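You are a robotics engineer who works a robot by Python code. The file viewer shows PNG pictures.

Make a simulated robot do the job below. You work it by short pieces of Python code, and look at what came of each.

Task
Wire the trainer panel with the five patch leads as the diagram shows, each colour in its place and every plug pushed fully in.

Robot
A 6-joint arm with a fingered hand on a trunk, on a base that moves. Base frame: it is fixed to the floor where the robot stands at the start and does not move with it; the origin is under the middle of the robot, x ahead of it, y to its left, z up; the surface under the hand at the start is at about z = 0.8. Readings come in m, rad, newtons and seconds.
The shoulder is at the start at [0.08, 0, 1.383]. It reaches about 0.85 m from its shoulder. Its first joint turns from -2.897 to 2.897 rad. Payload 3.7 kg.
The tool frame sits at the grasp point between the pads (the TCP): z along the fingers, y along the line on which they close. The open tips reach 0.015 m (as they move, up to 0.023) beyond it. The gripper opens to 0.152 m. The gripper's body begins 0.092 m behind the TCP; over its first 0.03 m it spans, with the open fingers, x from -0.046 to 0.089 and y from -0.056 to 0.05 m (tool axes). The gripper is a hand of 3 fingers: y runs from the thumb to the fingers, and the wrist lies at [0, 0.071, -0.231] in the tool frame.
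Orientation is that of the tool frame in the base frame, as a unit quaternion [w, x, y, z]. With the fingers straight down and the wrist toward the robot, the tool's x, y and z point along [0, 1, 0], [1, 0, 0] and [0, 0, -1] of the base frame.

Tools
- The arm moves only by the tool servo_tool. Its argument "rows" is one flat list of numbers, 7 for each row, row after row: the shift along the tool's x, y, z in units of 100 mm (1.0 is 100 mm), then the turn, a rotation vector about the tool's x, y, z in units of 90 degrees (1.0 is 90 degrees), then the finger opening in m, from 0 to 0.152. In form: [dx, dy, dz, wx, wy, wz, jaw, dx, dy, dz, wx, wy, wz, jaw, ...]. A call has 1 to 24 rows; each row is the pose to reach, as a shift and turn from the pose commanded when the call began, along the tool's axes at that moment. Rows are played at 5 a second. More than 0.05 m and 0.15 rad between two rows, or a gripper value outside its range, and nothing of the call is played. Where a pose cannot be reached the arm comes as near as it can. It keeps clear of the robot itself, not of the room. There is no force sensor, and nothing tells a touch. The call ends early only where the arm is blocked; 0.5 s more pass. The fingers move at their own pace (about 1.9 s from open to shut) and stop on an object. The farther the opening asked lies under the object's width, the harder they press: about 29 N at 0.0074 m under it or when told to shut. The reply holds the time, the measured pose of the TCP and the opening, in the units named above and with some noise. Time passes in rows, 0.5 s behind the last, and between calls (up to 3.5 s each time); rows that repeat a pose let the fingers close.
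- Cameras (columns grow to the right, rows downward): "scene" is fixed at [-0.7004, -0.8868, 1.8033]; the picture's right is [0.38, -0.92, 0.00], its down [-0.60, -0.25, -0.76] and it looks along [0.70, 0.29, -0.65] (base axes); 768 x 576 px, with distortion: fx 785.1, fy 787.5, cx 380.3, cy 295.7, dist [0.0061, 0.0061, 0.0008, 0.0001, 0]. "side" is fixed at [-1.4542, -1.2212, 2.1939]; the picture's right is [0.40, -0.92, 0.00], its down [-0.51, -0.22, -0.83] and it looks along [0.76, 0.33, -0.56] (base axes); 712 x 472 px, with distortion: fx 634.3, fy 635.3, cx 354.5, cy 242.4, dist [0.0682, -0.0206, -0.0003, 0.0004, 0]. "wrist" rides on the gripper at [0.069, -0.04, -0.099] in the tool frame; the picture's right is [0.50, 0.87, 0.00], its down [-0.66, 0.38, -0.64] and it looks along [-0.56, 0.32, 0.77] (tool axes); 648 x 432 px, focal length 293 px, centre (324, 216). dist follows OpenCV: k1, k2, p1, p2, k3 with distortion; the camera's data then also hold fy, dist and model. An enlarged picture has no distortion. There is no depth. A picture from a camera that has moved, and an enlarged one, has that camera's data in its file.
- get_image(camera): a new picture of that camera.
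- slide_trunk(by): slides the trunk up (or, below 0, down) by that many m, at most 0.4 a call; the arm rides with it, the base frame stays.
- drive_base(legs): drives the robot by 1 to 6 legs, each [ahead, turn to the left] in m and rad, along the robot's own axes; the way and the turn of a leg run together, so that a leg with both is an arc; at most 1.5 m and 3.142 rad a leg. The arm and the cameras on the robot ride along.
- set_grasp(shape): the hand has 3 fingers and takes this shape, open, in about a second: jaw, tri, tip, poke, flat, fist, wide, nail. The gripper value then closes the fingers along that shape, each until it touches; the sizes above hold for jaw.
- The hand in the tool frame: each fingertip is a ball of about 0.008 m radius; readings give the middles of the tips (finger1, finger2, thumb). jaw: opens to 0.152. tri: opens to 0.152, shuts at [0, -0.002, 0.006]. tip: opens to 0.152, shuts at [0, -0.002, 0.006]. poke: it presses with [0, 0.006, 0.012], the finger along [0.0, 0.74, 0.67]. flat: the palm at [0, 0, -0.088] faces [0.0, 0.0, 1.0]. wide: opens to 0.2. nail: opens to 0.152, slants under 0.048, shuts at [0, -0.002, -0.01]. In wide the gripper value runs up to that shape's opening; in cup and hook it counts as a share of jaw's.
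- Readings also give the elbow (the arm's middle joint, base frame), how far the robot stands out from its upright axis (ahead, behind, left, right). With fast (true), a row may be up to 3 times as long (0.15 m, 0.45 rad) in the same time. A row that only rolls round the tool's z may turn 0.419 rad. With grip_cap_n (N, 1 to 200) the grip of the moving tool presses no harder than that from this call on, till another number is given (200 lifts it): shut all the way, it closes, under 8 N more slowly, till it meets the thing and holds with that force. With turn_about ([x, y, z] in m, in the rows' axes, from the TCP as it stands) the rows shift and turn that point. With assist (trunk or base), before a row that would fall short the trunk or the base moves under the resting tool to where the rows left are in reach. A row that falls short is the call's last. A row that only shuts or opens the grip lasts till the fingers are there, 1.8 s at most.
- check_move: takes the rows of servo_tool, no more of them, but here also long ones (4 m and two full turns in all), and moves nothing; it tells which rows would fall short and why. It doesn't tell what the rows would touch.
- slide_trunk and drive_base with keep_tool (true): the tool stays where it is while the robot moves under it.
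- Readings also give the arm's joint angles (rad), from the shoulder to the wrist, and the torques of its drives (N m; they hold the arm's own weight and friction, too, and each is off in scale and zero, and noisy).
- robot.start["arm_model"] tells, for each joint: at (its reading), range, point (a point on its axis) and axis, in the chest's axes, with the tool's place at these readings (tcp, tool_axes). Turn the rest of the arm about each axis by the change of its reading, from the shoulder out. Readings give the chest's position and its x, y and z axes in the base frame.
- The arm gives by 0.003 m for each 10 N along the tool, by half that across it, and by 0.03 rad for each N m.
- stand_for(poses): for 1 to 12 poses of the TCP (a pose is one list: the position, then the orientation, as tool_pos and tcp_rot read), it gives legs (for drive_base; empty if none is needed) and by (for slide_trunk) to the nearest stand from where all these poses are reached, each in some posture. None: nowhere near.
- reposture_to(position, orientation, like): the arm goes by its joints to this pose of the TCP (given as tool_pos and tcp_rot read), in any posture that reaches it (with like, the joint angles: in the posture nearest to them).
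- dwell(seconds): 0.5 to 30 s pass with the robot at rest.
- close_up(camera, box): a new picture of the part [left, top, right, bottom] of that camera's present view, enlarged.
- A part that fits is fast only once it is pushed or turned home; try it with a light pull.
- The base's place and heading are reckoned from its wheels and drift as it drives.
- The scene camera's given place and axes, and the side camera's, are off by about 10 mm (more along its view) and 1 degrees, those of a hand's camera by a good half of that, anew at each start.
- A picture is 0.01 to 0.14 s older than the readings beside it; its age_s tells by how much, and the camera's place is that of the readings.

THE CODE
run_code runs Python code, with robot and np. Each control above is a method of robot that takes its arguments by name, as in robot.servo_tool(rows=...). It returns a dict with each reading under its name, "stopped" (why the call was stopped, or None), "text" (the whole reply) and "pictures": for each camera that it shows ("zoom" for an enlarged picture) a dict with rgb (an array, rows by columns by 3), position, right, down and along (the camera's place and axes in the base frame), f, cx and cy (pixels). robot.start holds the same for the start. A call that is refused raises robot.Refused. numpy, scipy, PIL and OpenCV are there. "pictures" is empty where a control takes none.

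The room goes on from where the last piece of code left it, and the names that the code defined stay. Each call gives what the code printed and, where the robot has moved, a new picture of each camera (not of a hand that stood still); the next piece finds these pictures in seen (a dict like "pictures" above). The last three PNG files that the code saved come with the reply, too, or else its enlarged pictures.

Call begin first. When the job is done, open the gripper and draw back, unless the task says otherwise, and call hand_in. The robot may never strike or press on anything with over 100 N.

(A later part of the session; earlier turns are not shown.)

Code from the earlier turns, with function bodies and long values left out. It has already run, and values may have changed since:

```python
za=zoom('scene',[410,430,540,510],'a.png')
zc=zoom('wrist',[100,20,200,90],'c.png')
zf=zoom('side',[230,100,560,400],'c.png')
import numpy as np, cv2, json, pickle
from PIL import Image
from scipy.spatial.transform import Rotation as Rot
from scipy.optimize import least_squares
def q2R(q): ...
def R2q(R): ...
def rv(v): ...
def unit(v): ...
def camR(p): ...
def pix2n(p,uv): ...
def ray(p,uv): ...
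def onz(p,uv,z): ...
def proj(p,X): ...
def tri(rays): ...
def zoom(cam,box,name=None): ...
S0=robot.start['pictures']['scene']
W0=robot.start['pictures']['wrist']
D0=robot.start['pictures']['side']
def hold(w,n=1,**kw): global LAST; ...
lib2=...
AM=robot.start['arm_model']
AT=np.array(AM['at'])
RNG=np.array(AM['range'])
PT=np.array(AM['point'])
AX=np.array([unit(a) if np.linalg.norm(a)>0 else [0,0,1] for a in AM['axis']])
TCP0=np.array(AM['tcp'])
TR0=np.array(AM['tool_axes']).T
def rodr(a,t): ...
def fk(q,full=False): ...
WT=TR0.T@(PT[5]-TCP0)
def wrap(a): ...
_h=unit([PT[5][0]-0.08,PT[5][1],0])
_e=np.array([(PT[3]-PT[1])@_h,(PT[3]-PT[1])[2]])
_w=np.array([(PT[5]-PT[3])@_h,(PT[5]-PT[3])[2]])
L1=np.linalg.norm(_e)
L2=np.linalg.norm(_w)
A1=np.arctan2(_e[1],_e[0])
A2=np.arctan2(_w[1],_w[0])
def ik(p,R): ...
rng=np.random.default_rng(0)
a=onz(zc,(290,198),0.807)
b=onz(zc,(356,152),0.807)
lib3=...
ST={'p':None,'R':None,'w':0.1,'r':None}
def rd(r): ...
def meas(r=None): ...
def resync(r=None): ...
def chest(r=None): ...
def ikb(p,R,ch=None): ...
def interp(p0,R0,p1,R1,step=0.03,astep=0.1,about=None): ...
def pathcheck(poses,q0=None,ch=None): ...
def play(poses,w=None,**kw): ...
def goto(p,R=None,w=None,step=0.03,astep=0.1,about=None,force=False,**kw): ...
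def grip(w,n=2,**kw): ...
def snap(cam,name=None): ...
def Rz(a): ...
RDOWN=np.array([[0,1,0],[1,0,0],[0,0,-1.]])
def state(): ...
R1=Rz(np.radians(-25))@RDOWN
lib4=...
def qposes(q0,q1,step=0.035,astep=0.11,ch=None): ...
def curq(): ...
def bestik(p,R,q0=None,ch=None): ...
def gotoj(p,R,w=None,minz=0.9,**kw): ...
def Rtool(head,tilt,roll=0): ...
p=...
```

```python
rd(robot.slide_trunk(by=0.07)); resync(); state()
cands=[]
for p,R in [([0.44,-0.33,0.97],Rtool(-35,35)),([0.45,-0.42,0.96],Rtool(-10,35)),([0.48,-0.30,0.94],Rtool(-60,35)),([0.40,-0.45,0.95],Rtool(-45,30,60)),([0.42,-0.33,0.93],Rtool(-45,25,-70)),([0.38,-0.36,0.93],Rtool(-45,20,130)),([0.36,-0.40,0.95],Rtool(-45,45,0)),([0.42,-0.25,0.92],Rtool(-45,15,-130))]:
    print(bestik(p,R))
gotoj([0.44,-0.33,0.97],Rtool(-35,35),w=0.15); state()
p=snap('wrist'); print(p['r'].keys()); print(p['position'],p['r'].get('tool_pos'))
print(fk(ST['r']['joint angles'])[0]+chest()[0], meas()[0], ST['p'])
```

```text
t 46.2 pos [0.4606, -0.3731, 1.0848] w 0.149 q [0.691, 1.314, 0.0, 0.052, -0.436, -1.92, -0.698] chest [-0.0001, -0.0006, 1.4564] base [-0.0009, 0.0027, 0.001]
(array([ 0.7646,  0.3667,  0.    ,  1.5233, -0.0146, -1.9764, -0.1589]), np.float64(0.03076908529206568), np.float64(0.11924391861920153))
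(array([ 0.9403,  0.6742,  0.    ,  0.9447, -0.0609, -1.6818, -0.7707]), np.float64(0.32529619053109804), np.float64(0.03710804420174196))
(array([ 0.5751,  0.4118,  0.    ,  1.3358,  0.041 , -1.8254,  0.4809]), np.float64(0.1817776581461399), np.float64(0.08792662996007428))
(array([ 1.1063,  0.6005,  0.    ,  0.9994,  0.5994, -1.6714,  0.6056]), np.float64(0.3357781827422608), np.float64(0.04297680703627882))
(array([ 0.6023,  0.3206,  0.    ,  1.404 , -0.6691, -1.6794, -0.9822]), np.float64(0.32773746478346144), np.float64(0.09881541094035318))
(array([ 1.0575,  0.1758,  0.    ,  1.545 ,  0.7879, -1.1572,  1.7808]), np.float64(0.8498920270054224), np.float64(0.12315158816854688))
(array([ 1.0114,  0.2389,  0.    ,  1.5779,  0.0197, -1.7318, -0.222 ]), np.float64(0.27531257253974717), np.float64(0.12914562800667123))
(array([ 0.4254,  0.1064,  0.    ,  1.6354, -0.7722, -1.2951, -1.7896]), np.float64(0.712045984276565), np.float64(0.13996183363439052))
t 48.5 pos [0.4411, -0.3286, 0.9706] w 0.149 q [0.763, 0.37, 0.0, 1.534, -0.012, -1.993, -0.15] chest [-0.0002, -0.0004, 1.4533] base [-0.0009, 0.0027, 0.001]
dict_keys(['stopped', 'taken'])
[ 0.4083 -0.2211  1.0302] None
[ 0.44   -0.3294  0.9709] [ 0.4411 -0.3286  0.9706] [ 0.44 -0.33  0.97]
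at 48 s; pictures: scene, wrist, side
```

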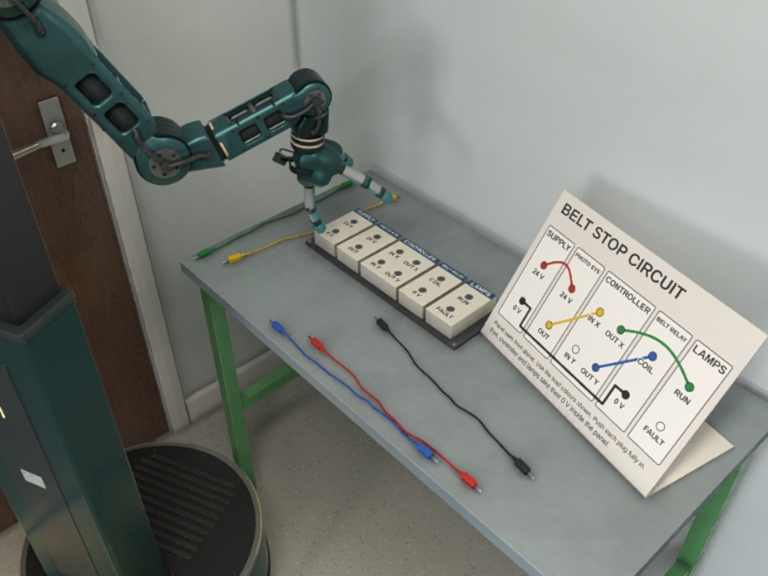

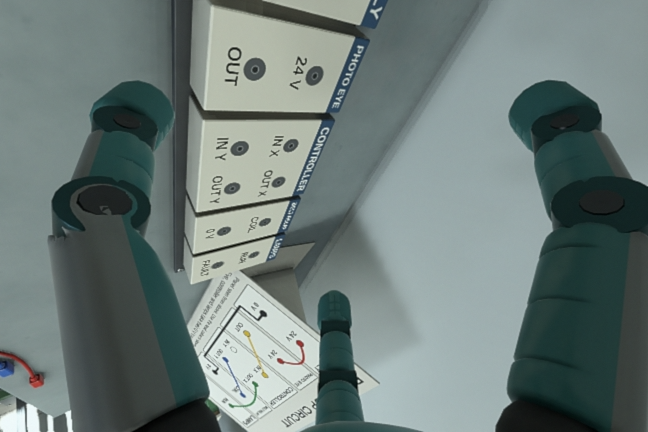

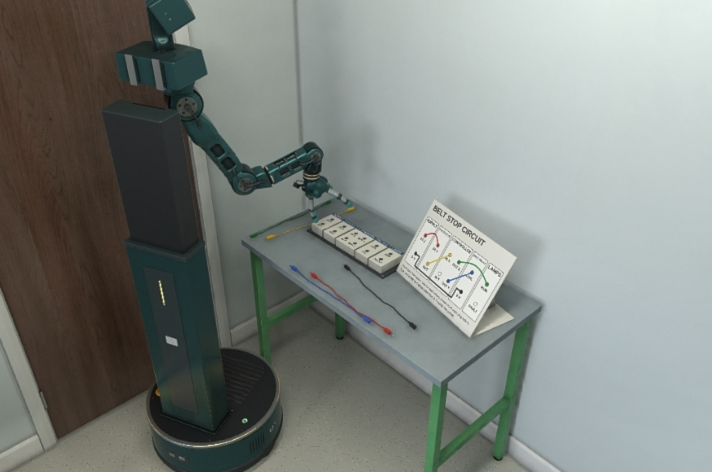

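```python
lib5=r'''
from scipy import ndimage as ndi
def rectify(p,X,ex,ey,half=0.02,res=0.0001):
    n=int(half/res); g=np.arange(-n,n+1)*res
    G=np.array(X)+g[None,:,None]*np.array(ex)+g[:,None,None]*np.array(ey)
    uv=proj(p,G.reshape(-1,3)).reshape(2*n+1,2*n+1,2).astype(np.float32)
    im=cv2.remap(p['rgb'],uv[...,0],uv[...,1],cv2.INTER_LINEAR,borderValue=(0,255,255))
    return im,g
def find_socket(p,X,half=0.024):
    im,g=rectify(p,X,[1,0,0],[0,1,0],half,0.0002); f=im.astype(float); gr=f.mean(2)
    sat=(f.max(2)-f.min(2))/(f.max(2)+1)
    wh=np.percentile(gr[sat<0.25],75) if (sat<0.25).sum()>100 else 0
    m=gr<wh*0.68
    m=ndi.binary_fill_holes(m); m2=cv2.morphologyEx(m.astype(np.uint8),cv2.MORPH_OPEN,cv2.getStructuringElement(cv2.MORPH_ELLIPSE,(41,41)))
    lab,n=ndi.label(m2); best=None
    for i in range(1,n+1):
        ys,xs=np.nonzero(lab==i); rad=np.sqrt(len(xs)/np.pi)*0.0002
        if not 0.0055<rad<0.0095 or xs.min()==0 or ys.min()==0 or xs.max()==len(g)-1 or ys.max()==len(g)-1: continue
        ev=np.linalg.eigvalsh(np.cov(xs,ys))
        if ev[1]/ev[0]>1.3: continue
        c=np.array([g[0]+xs.mean()*0.0002,g[0]+ys.mean()*0.0002,0])
        if best is None or np.linalg.norm(c)<np.linalg.norm(best[0]): best=(c,rad)
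    if best is None: return None
    return np.array(X)+best[0],best[1]
def zoom_at(cam,base,X,k=6,name=None):
    H,W=base['rgb'].shape[:2]; u,v=proj(base,X)[0]
    if ((np.array(X)-base['position'])@camR(base))[2]<0.02 or not(5<u<W-5 and 5<v<H-5): return None
    w,h=W/k,H/k; l=np.clip(u-w/2,0,W-w); t=np.clip(v-h/2,0,H-h)
    return zoom(cam,[l,t,l+w,t+h],name)
'''
open('lib5.py','w').write(lib5); exec(lib5)
NAMES=['sup24','eye24','inx','outx','coil','run','sup0','eyeout','iny','outy','r0','fault']
wpx=dict(sup24=(449,31),eye24=(371,86),eyeout=(340,34),inx=(311,128),iny=(278,85),outx=(275,154),outy=(240,116),coil=(231,185),r0=(196,153),run=(191,213),fault=(155,186))
SK={n:onz(W0,u,0.836) for n,u in wpx.items()}; SK['sup0']=SK['sup24']+SK['eyeout']-SK['eye24']
spx=dict(sup24=(218,107),sup0=(156,139),eye24=(297,158),eyeout=(235,192),inx=(374,208),iny=(312,244),outx=(431,245),outy=(368,282),coil=(515,300),r0=(452,339),run=(610,362),fault=(547,403))
OBS=[]
def collect(cam,guess,k=4):
    base=snap(cam); n=0
    for nm,X in guess.items():
        z=zoom_at(cam,base,X,k)
        if z is None: continue
        f=find_socket(z,X)
        if f is None: continue
        d=(f[0]-z['position'])@camR(z)
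        OBS.append(dict(cam=cam,name=nm,pos=np.array(z['position']),R=camR(z),n=d[:2]/d[2],rad=f[1],X=f[0],view=len(VIEWS))); n+=1
    VIEWS.append(dict(cam=cam,base=base,r=ST['r'])); return n
VIEWS=[]
print(collect('wrist',SK))
for p,R in [([0.45,-0.42,0.96],Rtool(-10,35)),([0.48,-0.30,0.95],Rtool(-60,35)),([0.42,-0.33,0.94],Rtool(-45,25,-70)),([0.40,-0.30,0.93],Rtool(-45,15,-130)),([0.40,-0.36,0.96],Rtool(-45,25,-60)),([0.40,-0.45,0.95],Rtool(-45,30,60)),([0.40,-0.40,0.93],Rtool(-45,15,110)),([0.40,-0.38,0.99],Rtool(-45,25,70))]:
    try: gotoj(p,R,minz=0.92)
    except RuntimeError as e: print(e); continue
    rd(robot.dwell(seconds=0.5)); print(collect('wrist',SK), meas()[0]-ST['p'])
for o in OBS: print(o['view'],o['name'],(o['X']-SK[o['name']])*1000,round(o['rad']*1000,2))
Image.fromarray(VIEWS[4]['base']['rgb']).save('a.png')
```

```text
10
4 [0.0009 0.0018 0.    ]
1 [0.0015 0.0006 0.0004]
10 [-0.0015  0.0015  0.0005]
7 [0.0003 0.     0.0024]
10 [0.0001 0.0017 0.0011]
9 [-0.0005  0.      0.0011]
9 [0.0011 0.0002 0.0005]
10 [-0.0014 -0.0003  0.0006]
0 eye24 [  4.3164 -10.7256   0.    ] 8.27
0 eyeout [  3.3095 -10.432    0.    ] 8.29
0 inx [  4.2555 -11.7482   0.    ] 8.2
0 iny [  2.7076 -12.0716   0.    ] 8.22
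0 outx [  3.7115 -11.9127   0.    ] 8.18
0 outy [  2.9746 -12.0939   0.    ] 8.2
0 coil [  3.237  -13.2958   0.    ] 8.11
0 r0 [  1.7029 -13.7145   0.    ] 8.13
0 run [  2.606  -15.4352   0.    ] 8.04
0 fault [  1.7991 -15.169    0.    ] 8.05
1 inx [ 6.5139 -4.715   0.    ] 8.28
1 iny [ 4.8228 -4.8985  0.    ] 8.35
1 outx [ 5.8839 -5.3395  0.    ] 8.27
1 coil [ 5.2612 -7.3972  0.    ] 8.22
2 sup0 [ -2.6128 -13.7315   0.    ] 8.37
3 sup24 [ 3.7283 -0.0346  0.    ] 8.14
3 eye24 [ 3.4534 -0.8534  0.    ] 8.11
3 eyeout [ 3.5791 -0.7933  0.    ] 8.16
3 inx [ 3.6666 -1.1786  0.    ] 8.07
3 iny [ 3.1138 -1.8157  0.    ] 8.13
3 outx [ 3.2292 -0.9861  0.    ] 8.08
3 outy [ 3.4018 -1.5015  0.    ] 8.12
3 coil [ 2.8482 -2.0542  0.    ] 8.04
3 fault [ 2.053  -4.3189  0.    ] 8.07
3 sup0 [3.8857 0.218  0.    ] 8.18
4 sup24 [-5.7089  3.9674  0.    ] 7.99
4 eye24 [-5.1143  4.0672  0.    ] 8.05
4 eyeout [-4.4908  4.2054  0.    ] 8.06
4 inx [-4.2113  4.1991  0.    ] 8.03
4 iny [-4.4536  3.7623  0.    ] 8.08
4 outx [-4.3085  4.4767  0.    ] 8.08
4 sup0 [-4.9406  4.1671  0.    ] 8.04
5 eye24 [ 4.9367 -2.7285  0.    ] 8.15
5 eyeout [ 4.8642 -2.5271  0.    ] 8.2
5 inx [ 4.8085 -3.2186  0.    ] 8.1
5 iny [ 4.0981 -3.7388  0.    ] 8.17
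5 outx [ 4.1948 -3.0571  0.    ] 8.08
5 outy [ 4.2498 -3.4747  0.    ] 8.13
5 coil [ 3.5594 -4.0246  0.    ] 8.03
5 r0 [ 2.7767 -4.8288  0.    ] 8.09
5 run [ 2.7708 -5.8395  0.    ] 7.99
5 sup0 [ 5.5868 -1.1636  0.    ] 8.24
6 eyeout [-6.582  -9.6689  0.    ] 8.2
6 inx [ -5.6789 -10.4786   0.    ] 8.2
6 iny [ -6.7677 -10.7977   0.    ] 8.17
6 outx [ -5.9803 -10.5664   0.    ] 8.18
6 outy [ -6.2106 -10.6087   0.    ] 8.16
6 coil [ -6.1617 -12.0453   0.    ] 8.16
6 r0 [ -7.2046 -12.142    0.    ] 8.14
6 run [ -6.5593 -14.5316   0.    ] 8.14
6 fault [ -6.9411 -13.7367   0.    ] 8.11
7 sup24 [-11.4278  -5.9633   0.    ] 8.13
7 eye24 [-11.303   -6.1945   0.    ] 8.12
7 eyeout [-11.2249  -6.1655   0.    ] 8.11
7 inx [-10.8266  -6.2269   0.    ] 8.14
7 iny [-11.3953  -6.6133   0.    ] 8.1
7 outx [-11.1508  -5.9467   0.    ] 8.14
7 outy [-10.9496  -5.9908   0.    ] 8.1
7 r0 [-12.1231  -7.1485   0.    ] 8.11
7 fault [-12.1256  -8.5301   0.    ] 8.13
8 eyeout [-7.7374 -9.4987  0.    ] 8.13
8 inx [-7.064  -9.8374  0.    ] 8.13
8 iny [ -7.7881 -10.1608   0.    ] 8.1
8 outx [-7.2975 -9.5742  0.    ] 8.1
8 outy [-7.1769 -9.6116  0.    ] 8.09
8 coil [ -7.3553 -10.5515   0.    ] 8.1
8 r0 [ -8.0772 -10.6807   0.    ] 8.06
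8 run [ -7.6621 -12.522    0.    ] 8.06
8 fault [ -7.6801 -11.7552   0.    ] 8.05
8 sup0 [-7.8931 -8.9159  0.    ] 8.15
at 74 s; pictures: scene, wrist, side, a.png
```

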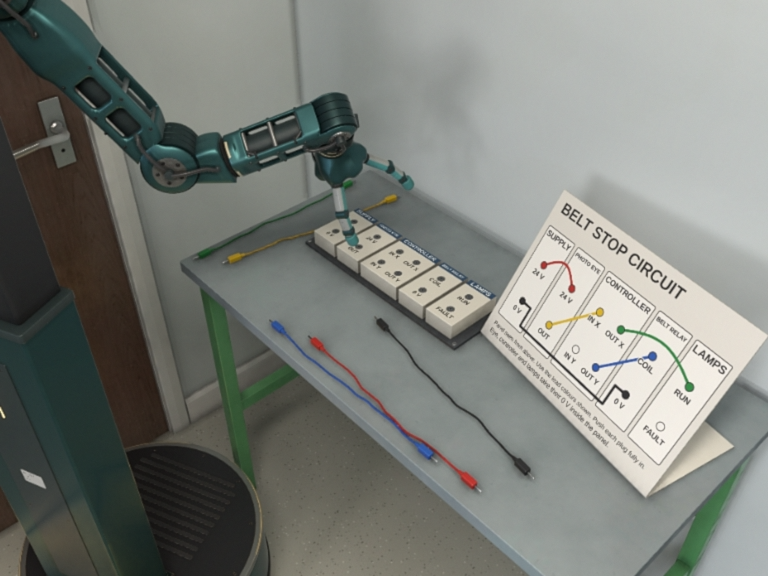

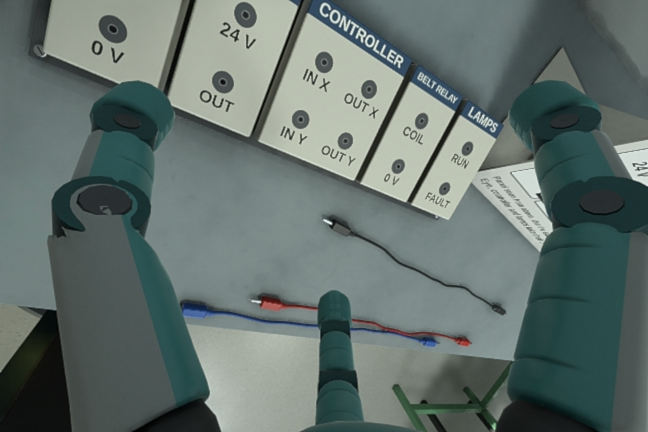

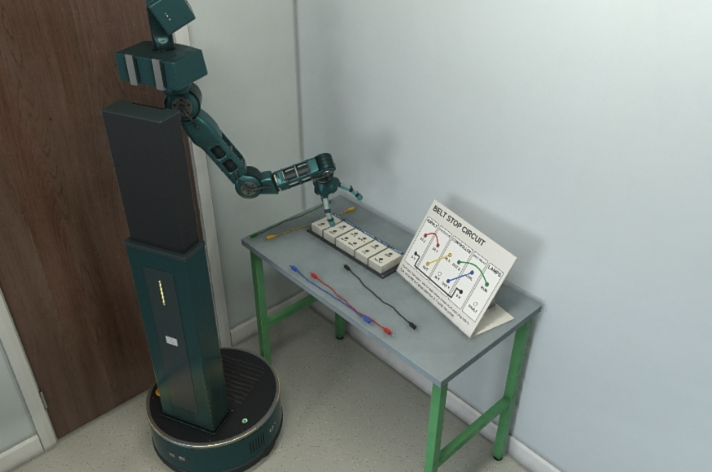

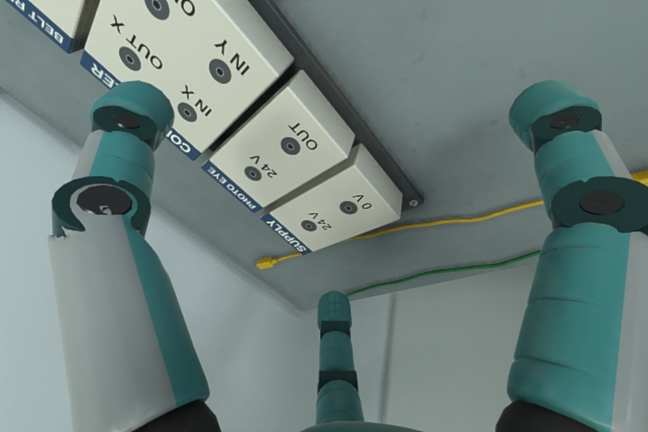

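```python
def unpack(x):
    dR=rv(x[:3]);dt=x[3:6];h=x[6]; S={n:np.array([x[7+2*i],x[8+2*i],h]) for i,n in enumerate(NAMES)}
    return dR,dt,S
nV=len(VIEWS)
def res(x,reg=True):
    dR,dt,S=unpack(x); out=[]; V=x[31:].reshape(-1,6)
    for o in OBS:
        if o['cam']!='wrist': continue
        v=V[o['view']]
        R=rv(v[:3])@o['R']@dR; c=o['pos']+o['R']@dt+v[3:]
        d=(S[o['name']]-c)@R; out+=list((d[:2]/d[2]-o['n'])*d[2]/0.0001)
    out+=list((V[:,:3]/0.002).ravel())+list((V[:,3:]/0.0005).ravel())
    return np.array(out)
x0=np.r_[np.zeros(6),0.836,np.concatenate([SK[n][:2] for n in NAMES]),np.zeros(6*nV)]
s=least_squares(res,x0,loss='soft_l1'); HdR,Hdt,SK=unpack(s.x)
print('rot deg',np.degrees(s.x[:3]),'dt',Hdt,'h',s.x[6],'rms',np.sqrt(np.mean(s.fun[:2*len(OBS)]**2))*0.1,'mm')
print(s.x[31:].reshape(-1,6)*1000)
cov=np.linalg.inv(s.jac.T@s.jac); print('sd',np.sqrt(np.diag(cov))[:9]*1000)
es=unit(SK['run']-SK['sup24']+SK['fault']-SK['sup0']); et=np.array([-es[1],es[0],0]); print(np.degrees(np.arctan2(et[1],et[0])))
for n in NAMES: print(n,SK[n],(SK[n]-SK['sup0'])@es*1000,(SK[n]-SK['sup0'])@et*1000)
for V in VIEWS:
    p,R=meas(V['r']); b=V['base']; print(R.T@(b['position']-p), Rot.from_matrix(R.T@camR(b)).as_rotvec())
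print(VIEWS[0]['base']['r'])
```

```text
rot deg [-0.5305 -0.1047  0.0275] dt [-0.006  -0.0002 -0.0074] h 0.8438483188793127 rms 0.014691755556747975 mm
[[-0.6633 -0.1989  0.106  -0.3304  0.0224  0.3482]
 [-1.2294 -0.0147 -0.7399 -0.2008 -0.1174  0.4744]
 [ 0.3011 -0.2241  0.1035  0.0811  0.0845 -0.0513]
 [ 0.5838  0.0232 -0.8182  0.1211 -0.5295 -0.0314]
 [ 0.1972  0.677  -0.0089  0.2346 -0.2008 -0.8392]
 [-0.8755  0.4494  0.3296 -0.087   0.5732 -0.6447]
 [ 0.6433 -0.7219 -0.2282  0.0981  0.0321  0.4733]
 [ 0.5729  0.7867  0.472  -0.2412  0.5517 -0.6857]
 [-0.6339 -1.088   0.1846  0.3019 -0.2463  0.4572]]
sd [1.2074 2.1305 2.1381 0.4827 1.2512 1.8058 1.5883 0.6846 0.7919]
-24.08149038320276
sup24 [ 0.5278 -0.2909  0.8438] 0.010683901535532862 50.28746935519346
eye24 [ 0.4978 -0.3579  0.8438] 73.41310760276522 50.28004239703744
inx [ 0.4699 -0.4204  0.8438] 141.79343707226442 50.28425735724054
outx [ 0.4502 -0.4644  0.8438] 190.0656663024895 50.28094775252782
coil [ 0.4223 -0.5269  0.8438] 258.45959886911146 50.290451542378136
run [ 0.3923 -0.5939  0.8438] 331.8973682838026 50.2837064567489
sup0 [ 0.4819 -0.2704  0.8438] 0.0 0.0
eyeout [ 0.4519 -0.3374  0.8438] 73.40184098568166 0.013213869007785827
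iny [ 0.424  -0.3998  0.8438] 141.77657047847762 0.020574776452939605
outy [ 0.4043 -0.4439  0.8438] 190.0559765048518 0.017005099759611775
r0 [ 0.3764 -0.5064  0.8438] 258.45811049641924 0.017201701413859953
fault [ 0.3464 -0.5734  0.8438] 331.8895974871965 0.003762898444557043
[ 0.0688 -0.0391 -0.0996] [-0.634  -0.366   1.0025]
[ 0.0685 -0.0391 -0.0987] [-0.6333 -0.3663  1.0012]
[ 0.0684 -0.0397 -0.1007] [-0.6356 -0.3653  1.002 ]
[ 0.0678 -0.0387 -0.1003] [-0.6345 -0.3644  1.0015]
[ 0.0682 -0.039  -0.1009] [-0.6328 -0.3654  1.0023]
[ 0.0668 -0.039  -0.1003] [-0.6303 -0.365   1.0012]
[ 0.0699 -0.0411 -0.0988] [-0.6368 -0.3629  1.0012]
[ 0.0701 -0.039  -0.1005] [-0.6319 -0.3662  1.0026]
[ 0.0693 -0.0419 -0.1   ] [-0.6344 -0.3646  1.0014]
{'stopped': None, 'taken': ''}
at 74 s; pictures: none, as the robot has not moved
```

```python
GS=dict(sup24=(0,50),eye24=(73,50),inx=(141,50),outx=(189,50),coil=(257,50),run=(330,50),sup0=(0,0),eyeout=(73,0),iny=(141,0),outy=(189,0),r0=(257,0),fault=(330,0))
def unpack(x):
    dR=rv(x[:3]);dt=x[3:6];h=x[6]; S={n:np.array([x[7],x[8],h])+Rz(x[9])@np.array([GS[n][1],-GS[n][0],0])/1000 for n in NAMES}
    return dR,dt,S
def res(x):
    dR,dt,S=unpack(x); out=[]; V=x[10:].reshape(-1,6)
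    for o in OBS:
        v=V[o['view']]
        R=rv(v[:3])@o['R']@dR; c=o['pos']+o['R']@dt+v[3:]
        d=(S[o['name']]-c)@R; out+=list((d[:2]/d[2]-o['n'])*d[2]/0.00003)
    out+=list((V[:,:3]/0.001).ravel())+list((V[:,3:]/0.0005).ravel())
    return np.array(out)
x0=np.r_[np.zeros(6),0.84,SK['sup0'][:2],np.radians(-24),np.zeros(6*nV)]
s=least_squares(res,x0); HdR,Hdt,SK=unpack(s.x)
print('rot deg',np.degrees(s.x[:3]),'dt',Hdt,'h',s.x[6:10],'rms',np.sqrt(np.mean(s.fun[:2*len(OBS)]**2))*0.03,'mm')
print(s.x[10:].reshape(-1,6)*1000)
cov=np.linalg.inv(s.jac.T@s.jac); print('sd',np.sqrt(np.diag(cov))[:10]*1000)
HP=s.x[6]; ORG0=np.array([s.x[7],s.x[8],0]); YAW0=s.x[9]
NOMt=np.mean([meas(V['r'])[1].T@(V['base']['position']-meas(V['r'])[0]) for V in VIEWS],0)
NOMR=Rot.from_matrix([meas(V['r'])[1].T@camR(V['base']) for V in VIEWS]).mean().as_matrix()
print(NOMt,NOMR.T)
for i in range(4):
    rd(robot.dwell(seconds=0.5)); b=snap('wrist'); print(ST['r']['tool_pos'],ST['r']['tcp_rot'],b['position'],b['along'],ST['r']['joint angles'])
print(ST['p'],R2q(ST['R']))
```

```text
rot deg [-0.5258 -0.1326  0.0608] dt [-0.0061 -0.0007 -0.006 ] h [ 0.8437  0.4818 -0.2712 -0.4211] rms 0.008993959956255619 mm
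[[-0.627  -0.4103  0.2794 -0.5022 -0.0804  0.4267]
 [-0.2849  0.1089 -0.2873 -0.561  -0.0213  0.7714]
 [-0.0969 -0.0184  0.0164  0.0315 -0.1128  0.06  ]
 [ 0.6394  0.3336 -0.7194  0.2897 -0.5579  0.0608]
 [ 0.364   0.4936  0.2178  0.3552 -0.5109 -0.7944]
 [-1.459  -0.2836  0.2722  0.0545  0.8206 -0.9057]
 [ 0.856  -0.6119 -0.3409  0.1498  0.3103  0.5647]
 [-0.0383 -0.0678  0.3816 -0.3803  0.6286 -0.5301]
 [-0.2765 -0.4594  0.0699  0.5629 -0.4763  0.3464]]
sd [0.473  0.7179 0.7043 0.2334 0.8366 0.9331 1.1366 0.4115 0.3834 0.9466]
[ 0.0686 -0.0396 -0.1   ] [[ 0.5008  0.8655 -0.0003]
 [-0.6623  0.383  -0.6439]
 [-0.5572  0.3227  0.7651]]
[0.3986, -0.3804, 0.9906] [0.116, 0.953, -0.215, 0.18] [ 0.4467 -0.3392  1.1027] [-0.3913 -0.308  -0.8671] [1.037, 0.428, 0.0, 1.475, 0.695, -1.859, 1.052]
[0.3986, -0.3804, 0.9906] [0.116, 0.953, -0.215, 0.18] [ 0.4466 -0.3392  1.1026] [-0.3913 -0.3079 -0.8672] [1.037, 0.428, 0.0, 1.477, 0.695, -1.859, 1.052]
[0.3986, -0.3804, 0.9906] [0.116, 0.953, -0.215, 0.18] [ 0.4466 -0.3392  1.1026] [-0.3914 -0.3079 -0.8672] [1.037, 0.428, 0.0, 1.475, 0.695, -1.859, 1.052]
[0.3986, -0.3803, 0.9906] [0.116, 0.953, -0.215, 0.18] [ 0.4466 -0.3392  1.1026] [-0.3914 -0.3079 -0.8671] [1.037, 0.428, 0.0, 1.477, 0.695, -1.859, 1.052]
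[ 0.4  -0.38  0.99] [0.11629291979968043, 0.9531538935183249, -0.21130913087034972, 0.18254331893043937]
at 76 s; pictures: scene, wrist, side
```

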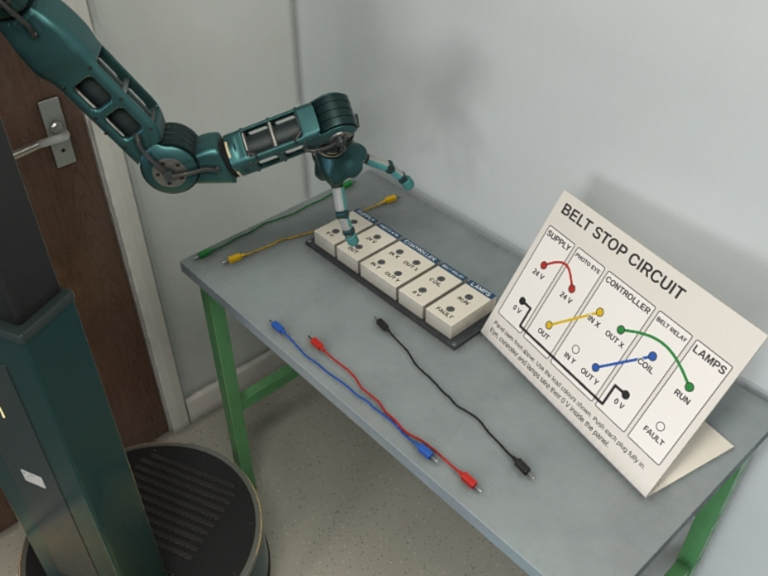

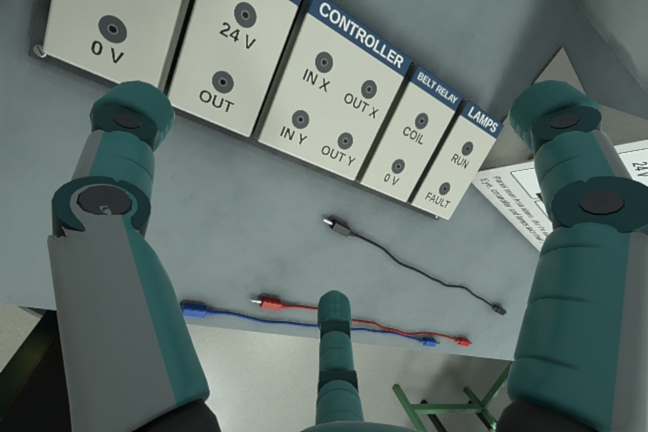

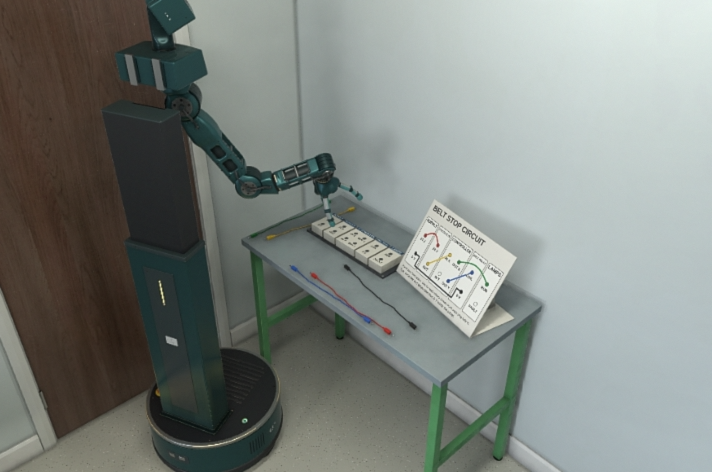

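```python
lib6=r'''
REG={'yaw':YAW0,'org':ORG0.copy()}   # world (panel) frame in odometry frame
def o2w(p): return Rz(-REG['yaw'])@(np.array(p,float)-REG['org'])
def w2o(p): return Rz(REG['yaw'])@np.array(p,float)+REG['org']
def o2wR(R): return Rz(-REG['yaw'])@R
def w2oR(R): return Rz(REG['yaw'])@R
SOCK={n:np.array([GS[n][1]/1000,-GS[n][0]/1000,HP]) for n in NAMES}
FIX={}
def setcam(p,c,R):
    q=dict(p); q['position']=np.array(c); q['right'],q['down'],q['along']=R[:,0],R[:,1],R[:,2]; return q
def wcam(p,cam):
    if cam=='wrist':
        R=camR(p); return setcam(p,o2w(p['position']+R@Hdt),o2wR(R@HdR))
    return setcam(p,*FIX[cam])
def wsnap(cam,name=None): 
    q=wcam(snap(cam,name),cam); q['cam']=cam; return q
def wzoom(base,X,k=6,name=None):
    z=zoom_at(base['cam'],base,X,k,name)
    if z is None: return None
    q=setcam(z,base['position'],camR(base)); q['cam']=base['cam']; return q
def sightings(base,names=NAMES,k=4):
    out=[]
    for n in names:
        z=wzoom(base,SOCK[n],k)
        if z is None: continue
        f=find_socket(z,SOCK[n])
        if f is None: continue
        d=(f[0]-z['position'])@camR(z); out.append((n,SOCK[n],d[:2]/d[2],f[0]-SOCK[n]))
    return out
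def pnp(base,obs,sp=0.001,sr=0.002,sm=0.00005):
    c0,R0=np.array(base['position']),camR(base)
    def res(x):
        out=[]
        for o in obs:
            d=(o[1]-c0-x[3:])@(rv(x[:3])@R0); out+=list((d[:2]/d[2]-o[2])*d[2]/sm)
        return np.r_[out,x[:3]/sr,x[3:]/sp]
    s=least_squares(res,np.zeros(6),loss='soft_l1',x_scale=1e-3)
    q=setcam(base,c0+s.x[3:],rv(s.x[:3])@R0); q['pnp']=(s.x,np.sqrt(np.mean(s.fun[:-6]**2))*sm if obs else 0,len(obs)); return q
'''
open('lib6.py','w').write(lib6); exec(lib6)
for cam,P,px in (('scene',S0,{'inx':(399,252)}),('side',D0,{'inx':(356,237)})):
    c,R=o2w(P['position']),o2wR(camR(P))
    b=setcam(P,c,R); o,d=ray(b,px['inx']); d2=unit(SOCK['inx']-c)
    R=rv(np.cross(d,d2))@R; FIX[cam]=(c,R); print(cam,np.degrees(np.cross(d,d2)))
FOBS={}
for cam in ('scene','side'):
    b=wsnap(cam); ob=sightings(b,k=6); FOBS[cam]=ob
    print([(o[0],np.round(o[3][:2]*1000,1).tolist()) for o in ob])
    q=pnp(b,ob,0.012,0.02,0.0001); print(q['pnp']); FIX[cam]=(q['position'],camR(q))
wb=wsnap('wrist'); wb=pnp(wb,sightings(wb)); print(wb['pnp'])
sb=wsnap('scene')
X=onz(sb,(382,324),0.81)
z1=wzoom(wb,X,6,'a.png'); z2=wzoom(sb,X,6,'b.png'); z3=wzoom(wb,SOCK['eyeout'],6,'c.png')
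```

```text
scene [0.2655 0.4043 0.6237]
side [ 0.209  -0.7047 -0.5709]
[('sup24', [4.1, 0.9]), ('eye24', [2.7, 0.5]), ('inx', [1.8, 0.0]), ('outx', [1.3, -0.2]), ('coil', [0.4, -0.5]), ('run', [-0.6, -0.9]), ('sup0', [3.9, 1.7]), ('iny', [2.0, 0.7]), ('outy', [1.2, 0.3]), ('r0', [0.3, -0.0]), ('fault', [-0.5, -0.3])]
(array([-0.0046, -0.0026,  0.0093,  0.0054, -0.0023,  0.0003]), np.float64(7.422201090685709e-05), 11)
[]
(array([0., 0., 0., 0., 0., 0.]), 0, 0)
(array([-0.    , -0.0006,  0.    ,  0.0007, -0.0002,  0.0003]), np.float64(7.604636025087478e-06), 11)
at 76 s; pictures: a.png, b.png, c.png
```

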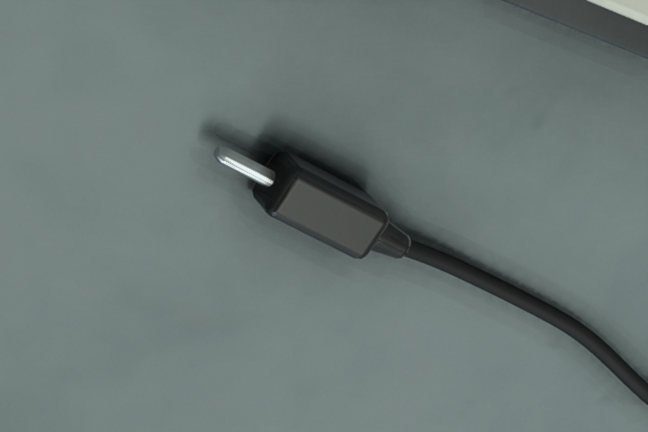

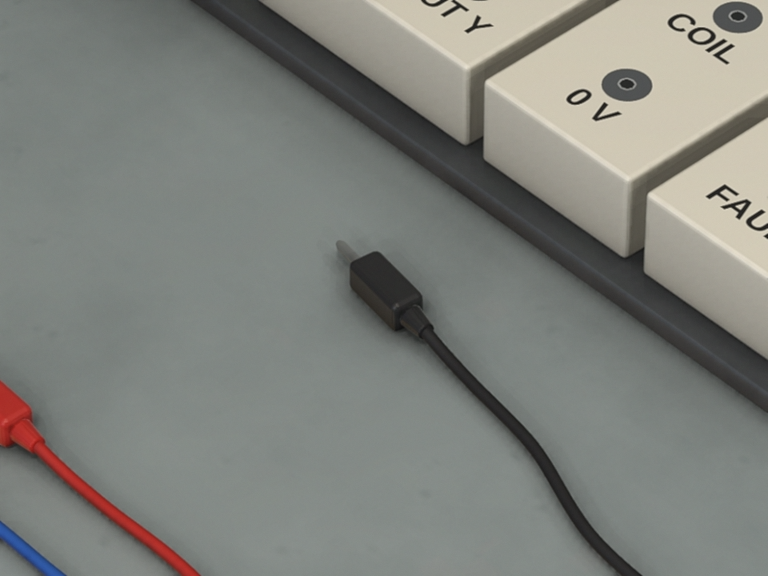

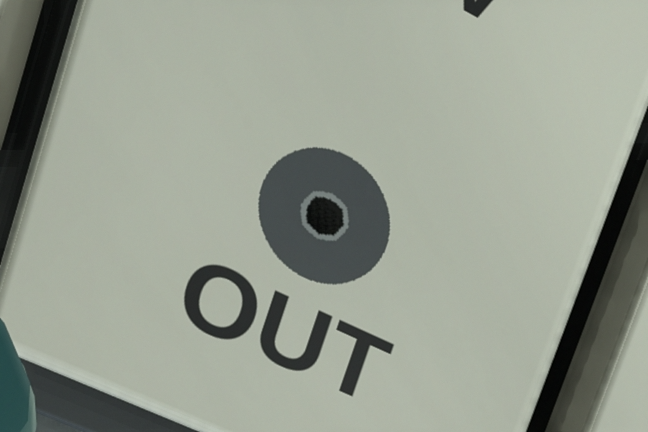

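```python
c,R=o2w(D0['position']),o2wR(camR(D0))
d=o2wR(ray(zf,(294,216))[1]); d2=unit(SOCK['inx']-c); print(np.degrees(np.cross(d,d2)))
FIX['side']=(c,rv(np.cross(d,d2))@R)
b=wsnap('side'); ob=sightings(b,k=6); FOBS['side']=ob
print([(o[0],np.round(o[3][:2]*1000,1).tolist()) for o in ob])
q=pnp(b,ob,0.012,0.02,0.0002); print(q['pnp']); FIX['side']=(q['position'],camR(q))
A=tri([ray(z1,(218,153)),ray(z2,(340,245))]); B=tri([ray(z1,(408,247)),ray(z2,(428,331))]); print(A,B,np.linalg.norm(A[0]-B[0]))
def topview(p,X,ex,half=0.035,res=0.0001,name=None):
    ex=unit(ex); ey=np.cross(ex,[0,0,1]); im,g=rectify(p,X,ex,ey,half,res); im=im.copy()
    for k in range(-int(half*200),int(half*200)+1):
        i=int(round((k*0.005+half)/res)); 
        if 0<=i<len(g):
            im[i,::(4 if k%2==0 else 10)]=(255,255,0); im[::(4 if k%2==0 else 10),i]=(255,255,0)
    if name: Image.fromarray(im).save(name)
    return im
M=(A[0]+B[0])/2
topview(z1,M,A[0]-B[0],name='a.png')
topview(z1,M+[0,0,0.007],A[0]-B[0],name='b.png')
# table outline
for n,u in dict(FL=(181,264),BL=(372,176),F=(540,575),cardL=(482,331),cardR=(647,497),cardB=(733,446)).items(): print(n,onz(sb,u,M[2]-0.007))
print('cardtop',tri([ray(sb,(565,191)),ray(wsnap('side'),(434,199))]), 'robot',o2w([0,0,0]))
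```

```text
[ 0.1668 -0.6985 -0.6086]
[('coil', [16.0, 14.8]), ('run', [15.6, 13.9]), ('outy', [15.9, 15.4]), ('r0', [15.3, 14.6]), ('fault', [15.0, 13.7])]
(array([-0.0046,  0.0035,  0.001 ,  0.0006,  0.0004,  0.0017]), np.float64(3.9165273827052005e-05), 5)
(array([-0.0908, -0.2218,  0.8072]), [0.0002089522255963695, 0.00020895222559638593]) (array([-0.0976, -0.2708,  0.8084]), [0.000322711571954222, 0.00032271157195420594]) 0.04952045674553854
FL [-0.2724  0.1737  0.8008]
BL [0.2435 0.1596 0.8008]
F [-0.2723 -0.7668  0.8008]
cardL [ 0.0354 -0.381   0.8008]
cardR [-0.0527 -0.7943  0.8008]
cardB [ 0.132  -0.8321  0.8008]
cardtop (array([ 0.1511, -0.432 ,  1.0828]), [0.0005967144700768967, 0.000596714470077091]) robot [-0.5506  0.0505  0.    ]
at 76 s; pictures: a.png, b.png
```

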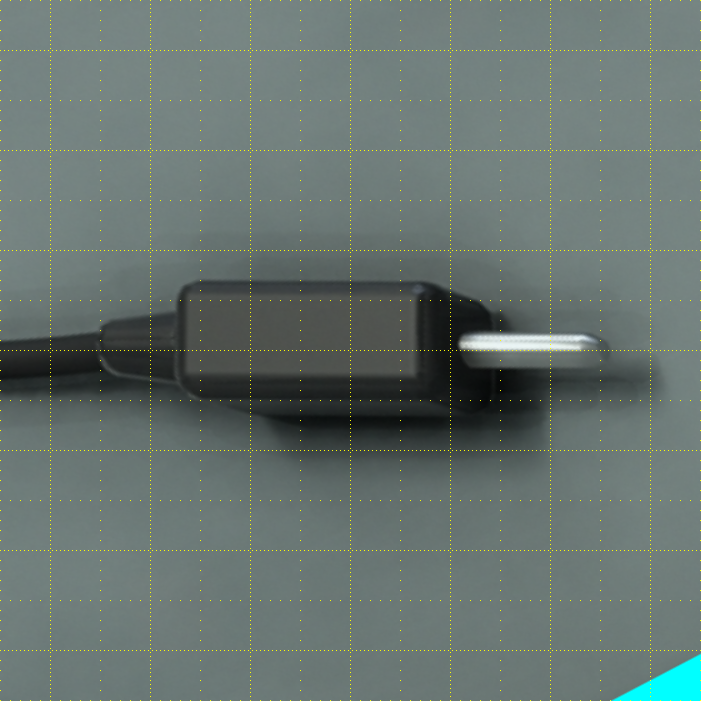

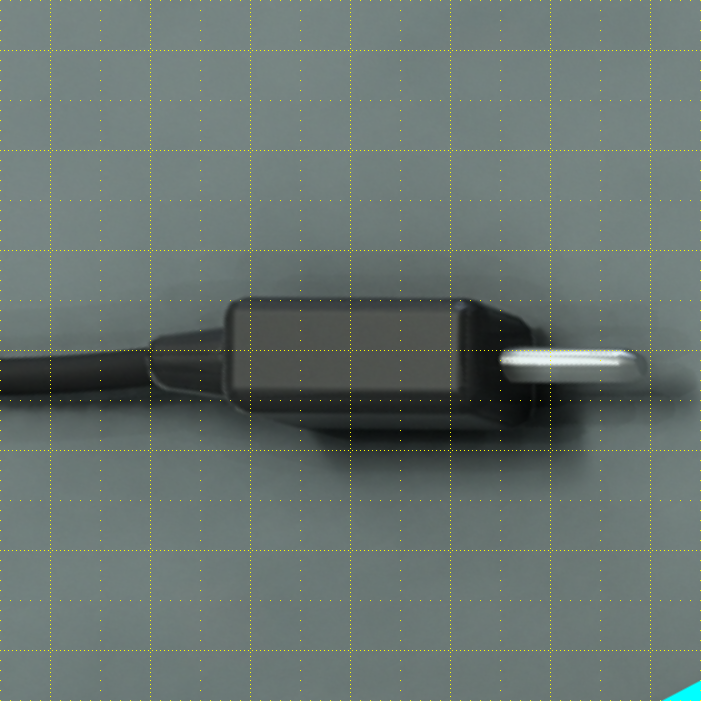

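```python
lib7=r'''
from scipy.spatial import ConvexHull
DIM=dict(a=0.006,b=0.007,L=0.026,pin=0.014,rp=0.0018,rel=0.010)
# plug frame: origin = middle of the front face, x toward the pin tip, z = upper face
def _sph(n=6):
    v=[]
    for th in np.linspace(0,np.pi/2,4):
        for ph in np.linspace(0,np.pi/2,4): v.append([np.cos(th),np.sin(th)*np.cos(ph),np.sin(th)*np.sin(ph)])
    return np.unique(np.round(v,6),axis=0)
_S=_sph(); _A=np.linspace(0,2*np.pi,24,endpoint=False); _C=np.c_[0*_A,np.cos(_A),np.sin(_A)]
def parts(D=None):
    D=D or DIM; r=0.0017; body=[]
    for sx in(1,-1):
        for sy in(1,-1):
            for sz in(1,-1):
                s=np.array([sx,sy,sz]); body.append((np.array([D['L']/2-r,D['a']-r,D['b']-r])+_S*r)*s+[-D['L']/2,0,0])
    rp=D['rp']; pin=[_C*rp]+[_C*rp*np.cos(t)+[D['pin']-rp+rp*np.sin(t),0,0] for t in np.linspace(0,1.5,5)]
    rel=[_C*0.0038+[-D['L'],0,0],_C*0.0026+[-D['L']-D['rel'],0,0]]
    return [np.vstack(body),np.vstack(pin),np.vstack(rel)]
def silh(p,c,R,D=None,sp=0.0007):
    P=parts(D); H=[];out=[]
    for V in P:
        uv=proj(p,c+V@R.T); h=ConvexHull(uv); H.append((V,uv,h))
    for k,(V,uv,h) in enumerate(H):
        vs=h.vertices; sc=p['f']/((c-p['position'])@camR(p))[2]; acc=0
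        for i in range(len(vs)):
            a,b=vs[i],vs[(i+1)%len(vs)]; e=uv[b]-uv[a]; l=np.linalg.norm(e)
            if l<1e-6: continue
            n=np.array([e[1],-e[0]])/l
            while acc<l:
                t=acc/l; u=uv[a]+e*t; X=V[a]+(V[b]-V[a])*t; acc+=sp*sc
                ins=[j for j in range(3) if j!=k and np.all(H[j][2].equations[:,:2]@u+H[j][2].equations[:,2]<0.5)]
                if ins: continue
                if k==2 and X[0]<-(D or DIM)['L']-(D or DIM)['rel']+0.0005: continue
                out.append((k,X,u,n))
            acc-=l
    return out,H
def colmask(rgb,col):
    f=rgb.astype(np.float32)+4; r,g,b=f[...,0],f[...,1],f[...,2]; s=r+g+b
    if col=='red': m=((r-np.maximum(g,b))/s-0.08)/0.2
    elif col=='blue': m=((b-np.maximum(g,r))/s-0.05)/0.15
    elif col=='green': m=((g-np.maximum(r,b))/s-0.045)/0.12
    elif col=='yellow': m=((np.minimum(r,g)-b)/s-0.07)/0.17
    else: m=np.minimum((105-s/3)/55,(0.13-(g-r)/s)/0.06)
    return np.clip(m,0,1)
def tealmask(rgb):
    f=cv2.GaussianBlur(rgb,(0,0),1.2).astype(np.float32)+4; r,g,b=f[...,0],f[...,1],f[...,2]; s=r+g+b
    m=((np.minimum(g,b)-r)/s>0.085)&(np.abs(g-b)/s<0.065)
    return cv2.morphologyEx(m.astype(np.uint8),cv2.MORPH_OPEN,np.ones((7,7),np.uint8))
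def fitplug(pics,col,c,R,ranges=(0.004,0.003,0.002,0.001,0.0007,0.0005),prior=(0.01,0.5),flat=None,fitdim=False,usepin=True):
    c=np.array(c,float); R=np.array(R,float); c0,R0=c.copy(),R.copy(); D=dict(DIM)
    F=[(cv2.GaussianBlur(colmask(p['rgb'],col),(0,0),1.0),cv2.GaussianBlur(p['rgb'].astype(np.float32),(0,0),1.0),cv2.dilate(tealmask(p['rgb']),np.ones((5,5),np.uint8))) for p in pics]
    for rg in ranges:
        M=[]
        for ip,(p,(cm,im,tm)) in enumerate(zip(pics,F)):
            S,_=silh(p,c,R,D); sc=p['f']/((c-p['position'])@camR(p))[2]; n=max(3,int(rg*sc)); t=np.arange(-n-2,n+3)
            for k,X,u,nn in S:
                if k==1 and (not usepin or rg>0.0021): continue
                L=(u+t[:,None]*nn).astype(np.float32); Hh,Ww=cm.shape
                if L.min()<0 or L[:,0].max()>Ww-1 or L[:,1].max()>Hh-1: continue
                sm=lambda I: cv2.remap(I,L[None,:,0],L[None,:,1],cv2.INTER_LINEAR)[0]
                if k==1:
                    v=sm(im); g=np.linalg.norm(v[4:]-v[:-4],axis=1); g=np.minimum(g,45)/45*0.7+g/3000; g=np.convolve(g,[.25,.5,.25],'same')
                else:
                    v=sm(cm); g=v[:-4]-v[4:]
                g2=g*np.exp(-0.5*(t[2:-2]/n)**2); i=int(np.argmax(g2))
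                if g[i]<0.25 or sm(tm)[max(0,i-2):i+7].any(): continue
                j=np.arange(max(0,i-2),min(len(g),i+3)); w=np.maximum(g[j],0)**2; tt=(t[2:-2][j]*w).sum()/w.sum()
                M.append((ip,k,X,u+tt*nn,nn,sc))
        if len(M)<10: print('few edges'); break
        G=[[np.array([m[j] for m in M if m[0]==ip]) for j in range(1,6)] for ip in range(len(pics))]
        def res(x):
            Rn=R@rv(x[3:6]); cn=c+x[:3]; out=[]
            for p,(k,X,u,nn,sc) in zip(pics,G):
                if len(k)==0: continue
                if fitdim:
                    X=X.copy(); X[k==0]*=1+x[6:9]; X[k==1]*=1+x[[9,10,10]]
                out.append(((proj(p,cn+X@Rn.T)-u)*nn).sum(1)/(0.00012*sc+0.5))
            out+= [(cn-c0)/prior[0],Rot.from_matrix(R0.T@Rn).as_rotvec()/prior[1]]
            if flat is not None: out.append(np.array([(cn[2]-flat)/0.0001,Rn[2,0]/0.004,Rn[2,1]/0.004]))
            if fitdim: out.append(x[6:]/0.2)
            return np.concatenate(out)
        s=least_squares(res,np.zeros(11 if fitdim else 6),loss='soft_l1' if rg>0.0015 else 'cauchy',x_scale=[1e-3]*3+[0.05]*(8 if fitdim else 3))
        c=c+s.x[:3]; R=R@rv(s.x[3:6])
        if fitdim:
            for kk,i in (('L',6),('a',7),('b',8),('pin',9),('rp',10)): D[kk]*=1+s.x[i]
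    info=dict(n=[len(g[0]) for g in G],med=round(float(np.median(np.abs(s.fun[:len(M)]))),2))
    if fitdim: info['D']=D
    return c,R,info
def overlay(pics,c,R,name,D=None,half=0.04,size=420,marks=()):
    ims=[]
    for p in pics:
        S,H=silh(p,c,R,D); sc=p['f']/((c-p['position'])@camR(p))[2]; u0=proj(p,c-R[:,0]*0.008)[0]; k=size/(2*half*sc)
        A=np.array([[k,0,size/2-k*u0[0]],[0,k,size/2-k*u0[1]]]); im=cv2.warpAffine(p['rgb'],A,(size,size),flags=cv2.INTER_AREA if k<1 else cv2.INTER_CUBIC)
        for _,X,u,n in S:
            v=A@np.r_[u,1]
            if 0<=v[0]<size-1 and 0<=v[1]<size-1: im[int(round(v[1])),int(round(v[0]))]=(255,0,255); im[int(round(v[1])),int(round(v[0]))-1]=(255,255,255)
        for X in marks:
            v=A@np.r_[proj(p,X)[0],1]; cv2.drawMarker(im,(int(round(v[0])),int(round(v[1]))),(0,255,0),cv2.MARKER_CROSS,9,1)
        ims.append(im)
    Image.fromarray(np.hstack(ims)).save(name)
def Rplug(d):
    x=unit(d); y=unit(np.cross([0,0,1],x)); return np.array([x,y,np.cross(x,y)]).T
'''
open('lib7.py','w').write(lib7); exec(lib7)
b=wsnap('side'); ob=sightings(b,k=6); q=pnp(b,ob,0.012,0.02,0.0002); print(q['pnp']); FIX['side']=(q['position'],camR(q))
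db=wsnap('side')
X=onz(sb,(316,343),0.8075); d=X-onz(sb,(330,356),0.8075); print(X,d)
pics=[wzoom(wb,X),wzoom(sb,X),wzoom(db,X)]
c,R,info=fitplug(pics[:2],'red',X+unit(d)*0.013,Rplug(d)); print(c,R,info)
c,R,info=fitplug(pics[:2],'red',c,R,ranges=(0.001,0.001,0.0007,0.0005),fitdim=True); print(c,R,info)
overlay(pics,c,R,'a.png',info['D'])
c,R,info=fitplug([z1,z2],'black',A[0]-unit(A[0]-B[0])*0.013,Rplug(A[0]-B[0]),ranges=(0.001,0.001,0.0007,0.0005),fitdim=True); print(c,R,info)
overlay([z1,z2],c,R,'b.png',info['D'])
```

```text
(array([ 0.0003, -0.0002, -0.001 , -0.0012,  0.0015, -0.0011]), np.float64(4.7883945080054636e-05), 11)
[-0.2172 -0.2027  0.8075] [0.0024 0.043  0.    ]
[-0.2168 -0.1921  0.8076] [[ 0.0393 -0.9501  0.3095]
 [ 0.9992  0.0393 -0.0062]
 [-0.0063  0.3095  0.9509]] {'n': [142, 129], 'med': 0.58}
[-0.2168 -0.1922  0.8078] [[ 0.0406 -0.9992  0.0066]
 [ 0.9992  0.0406  0.0008]
 [-0.0011  0.0066  1.    ]] {'n': [151, 127], 'med': 0.13, 'D': {'a': np.float64(0.005623497663360188), 'b': np.float64(0.005813198129048939), 'L': np.float64(0.026156013578773892), 'pin': np.float64(0.014342131628801371), 'rp': np.float64(0.0016791319103619837), 'rel': 0.01}}
[-0.0927 -0.2348  0.8073] [[ 0.1491 -0.9881 -0.0366]
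 [ 0.9888  0.149   0.0057]
 [-0.0002 -0.037   0.9993]] {'n': [89, 119], 'med': 0.12, 'D': {'a': np.float64(0.005752806456077945), 'b': np.float64(0.006037531771312396), 'L': np.float64(0.026368453558777556), 'pin': np.float64(0.01435729855195859), 'rp': np.float64(0.001654912673896578), 'rel': 0.01}}
at 76 s; pictures: a.png, b.png
```

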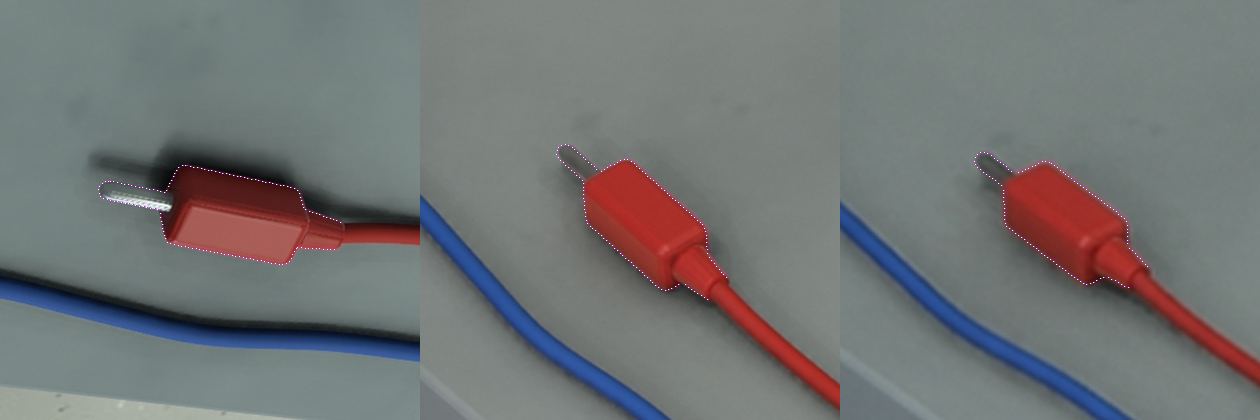

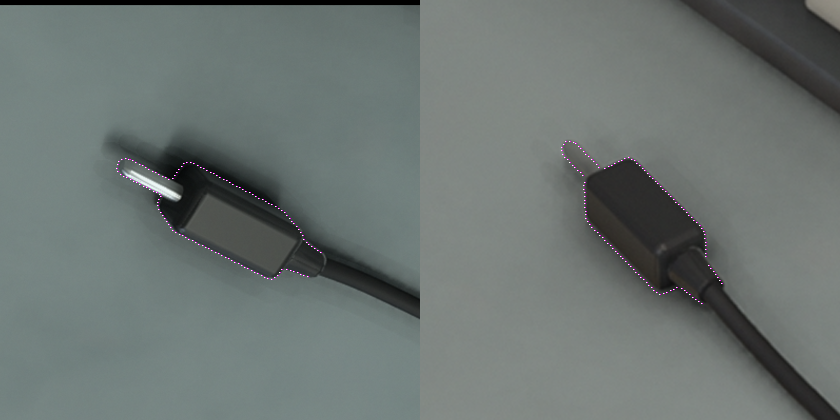

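```python
DIM.update(a=0.00575,b=0.00575,L=0.026,pin=0.0143,rp=0.0017); ZT=0.8018; ZA=0.8075
grip(0.016,3); print(ST['r']['width'],ST['r']['fingertips'])
def wmeas():
    p,R=meas(); return o2w(p),o2wR(R)
def tipview(cams=('wrist','scene'),k=(3,6),names=('a.png','b.png')):
    p,R=wmeas(); T=[p+R@np.array(t) for t in ST['r']['fingertips']]
    for cam,kk,nm in zip(cams,k,names):
        b=wsnap(cam); z=wzoom(b,np.mean(T,0)-R[:,2]*0.008,kk); im=z['rgb'].copy()
        for t in T:
            u=proj(z,t)[0]; sc=z['f']/((t-z['position'])@camR(z))[2]
            cv2.circle(im,(int(u[0]),int(u[1])),int(0.008*sc),(255,0,255),1); cv2.drawMarker(im,(int(u[0]),int(u[1])),(255,255,0),cv2.MARKER_CROSS,7,1)
        Image.fromarray(im).save(nm)
tipview()
```

```text
0.0155 [[0.0124, 0.0079, 0.0059], [-0.0127, 0.0076, 0.0058], [-0.0001, -0.0158, 0.0055]]
at 79 s; pictures: scene, wrist, side, a.png, b.png
```

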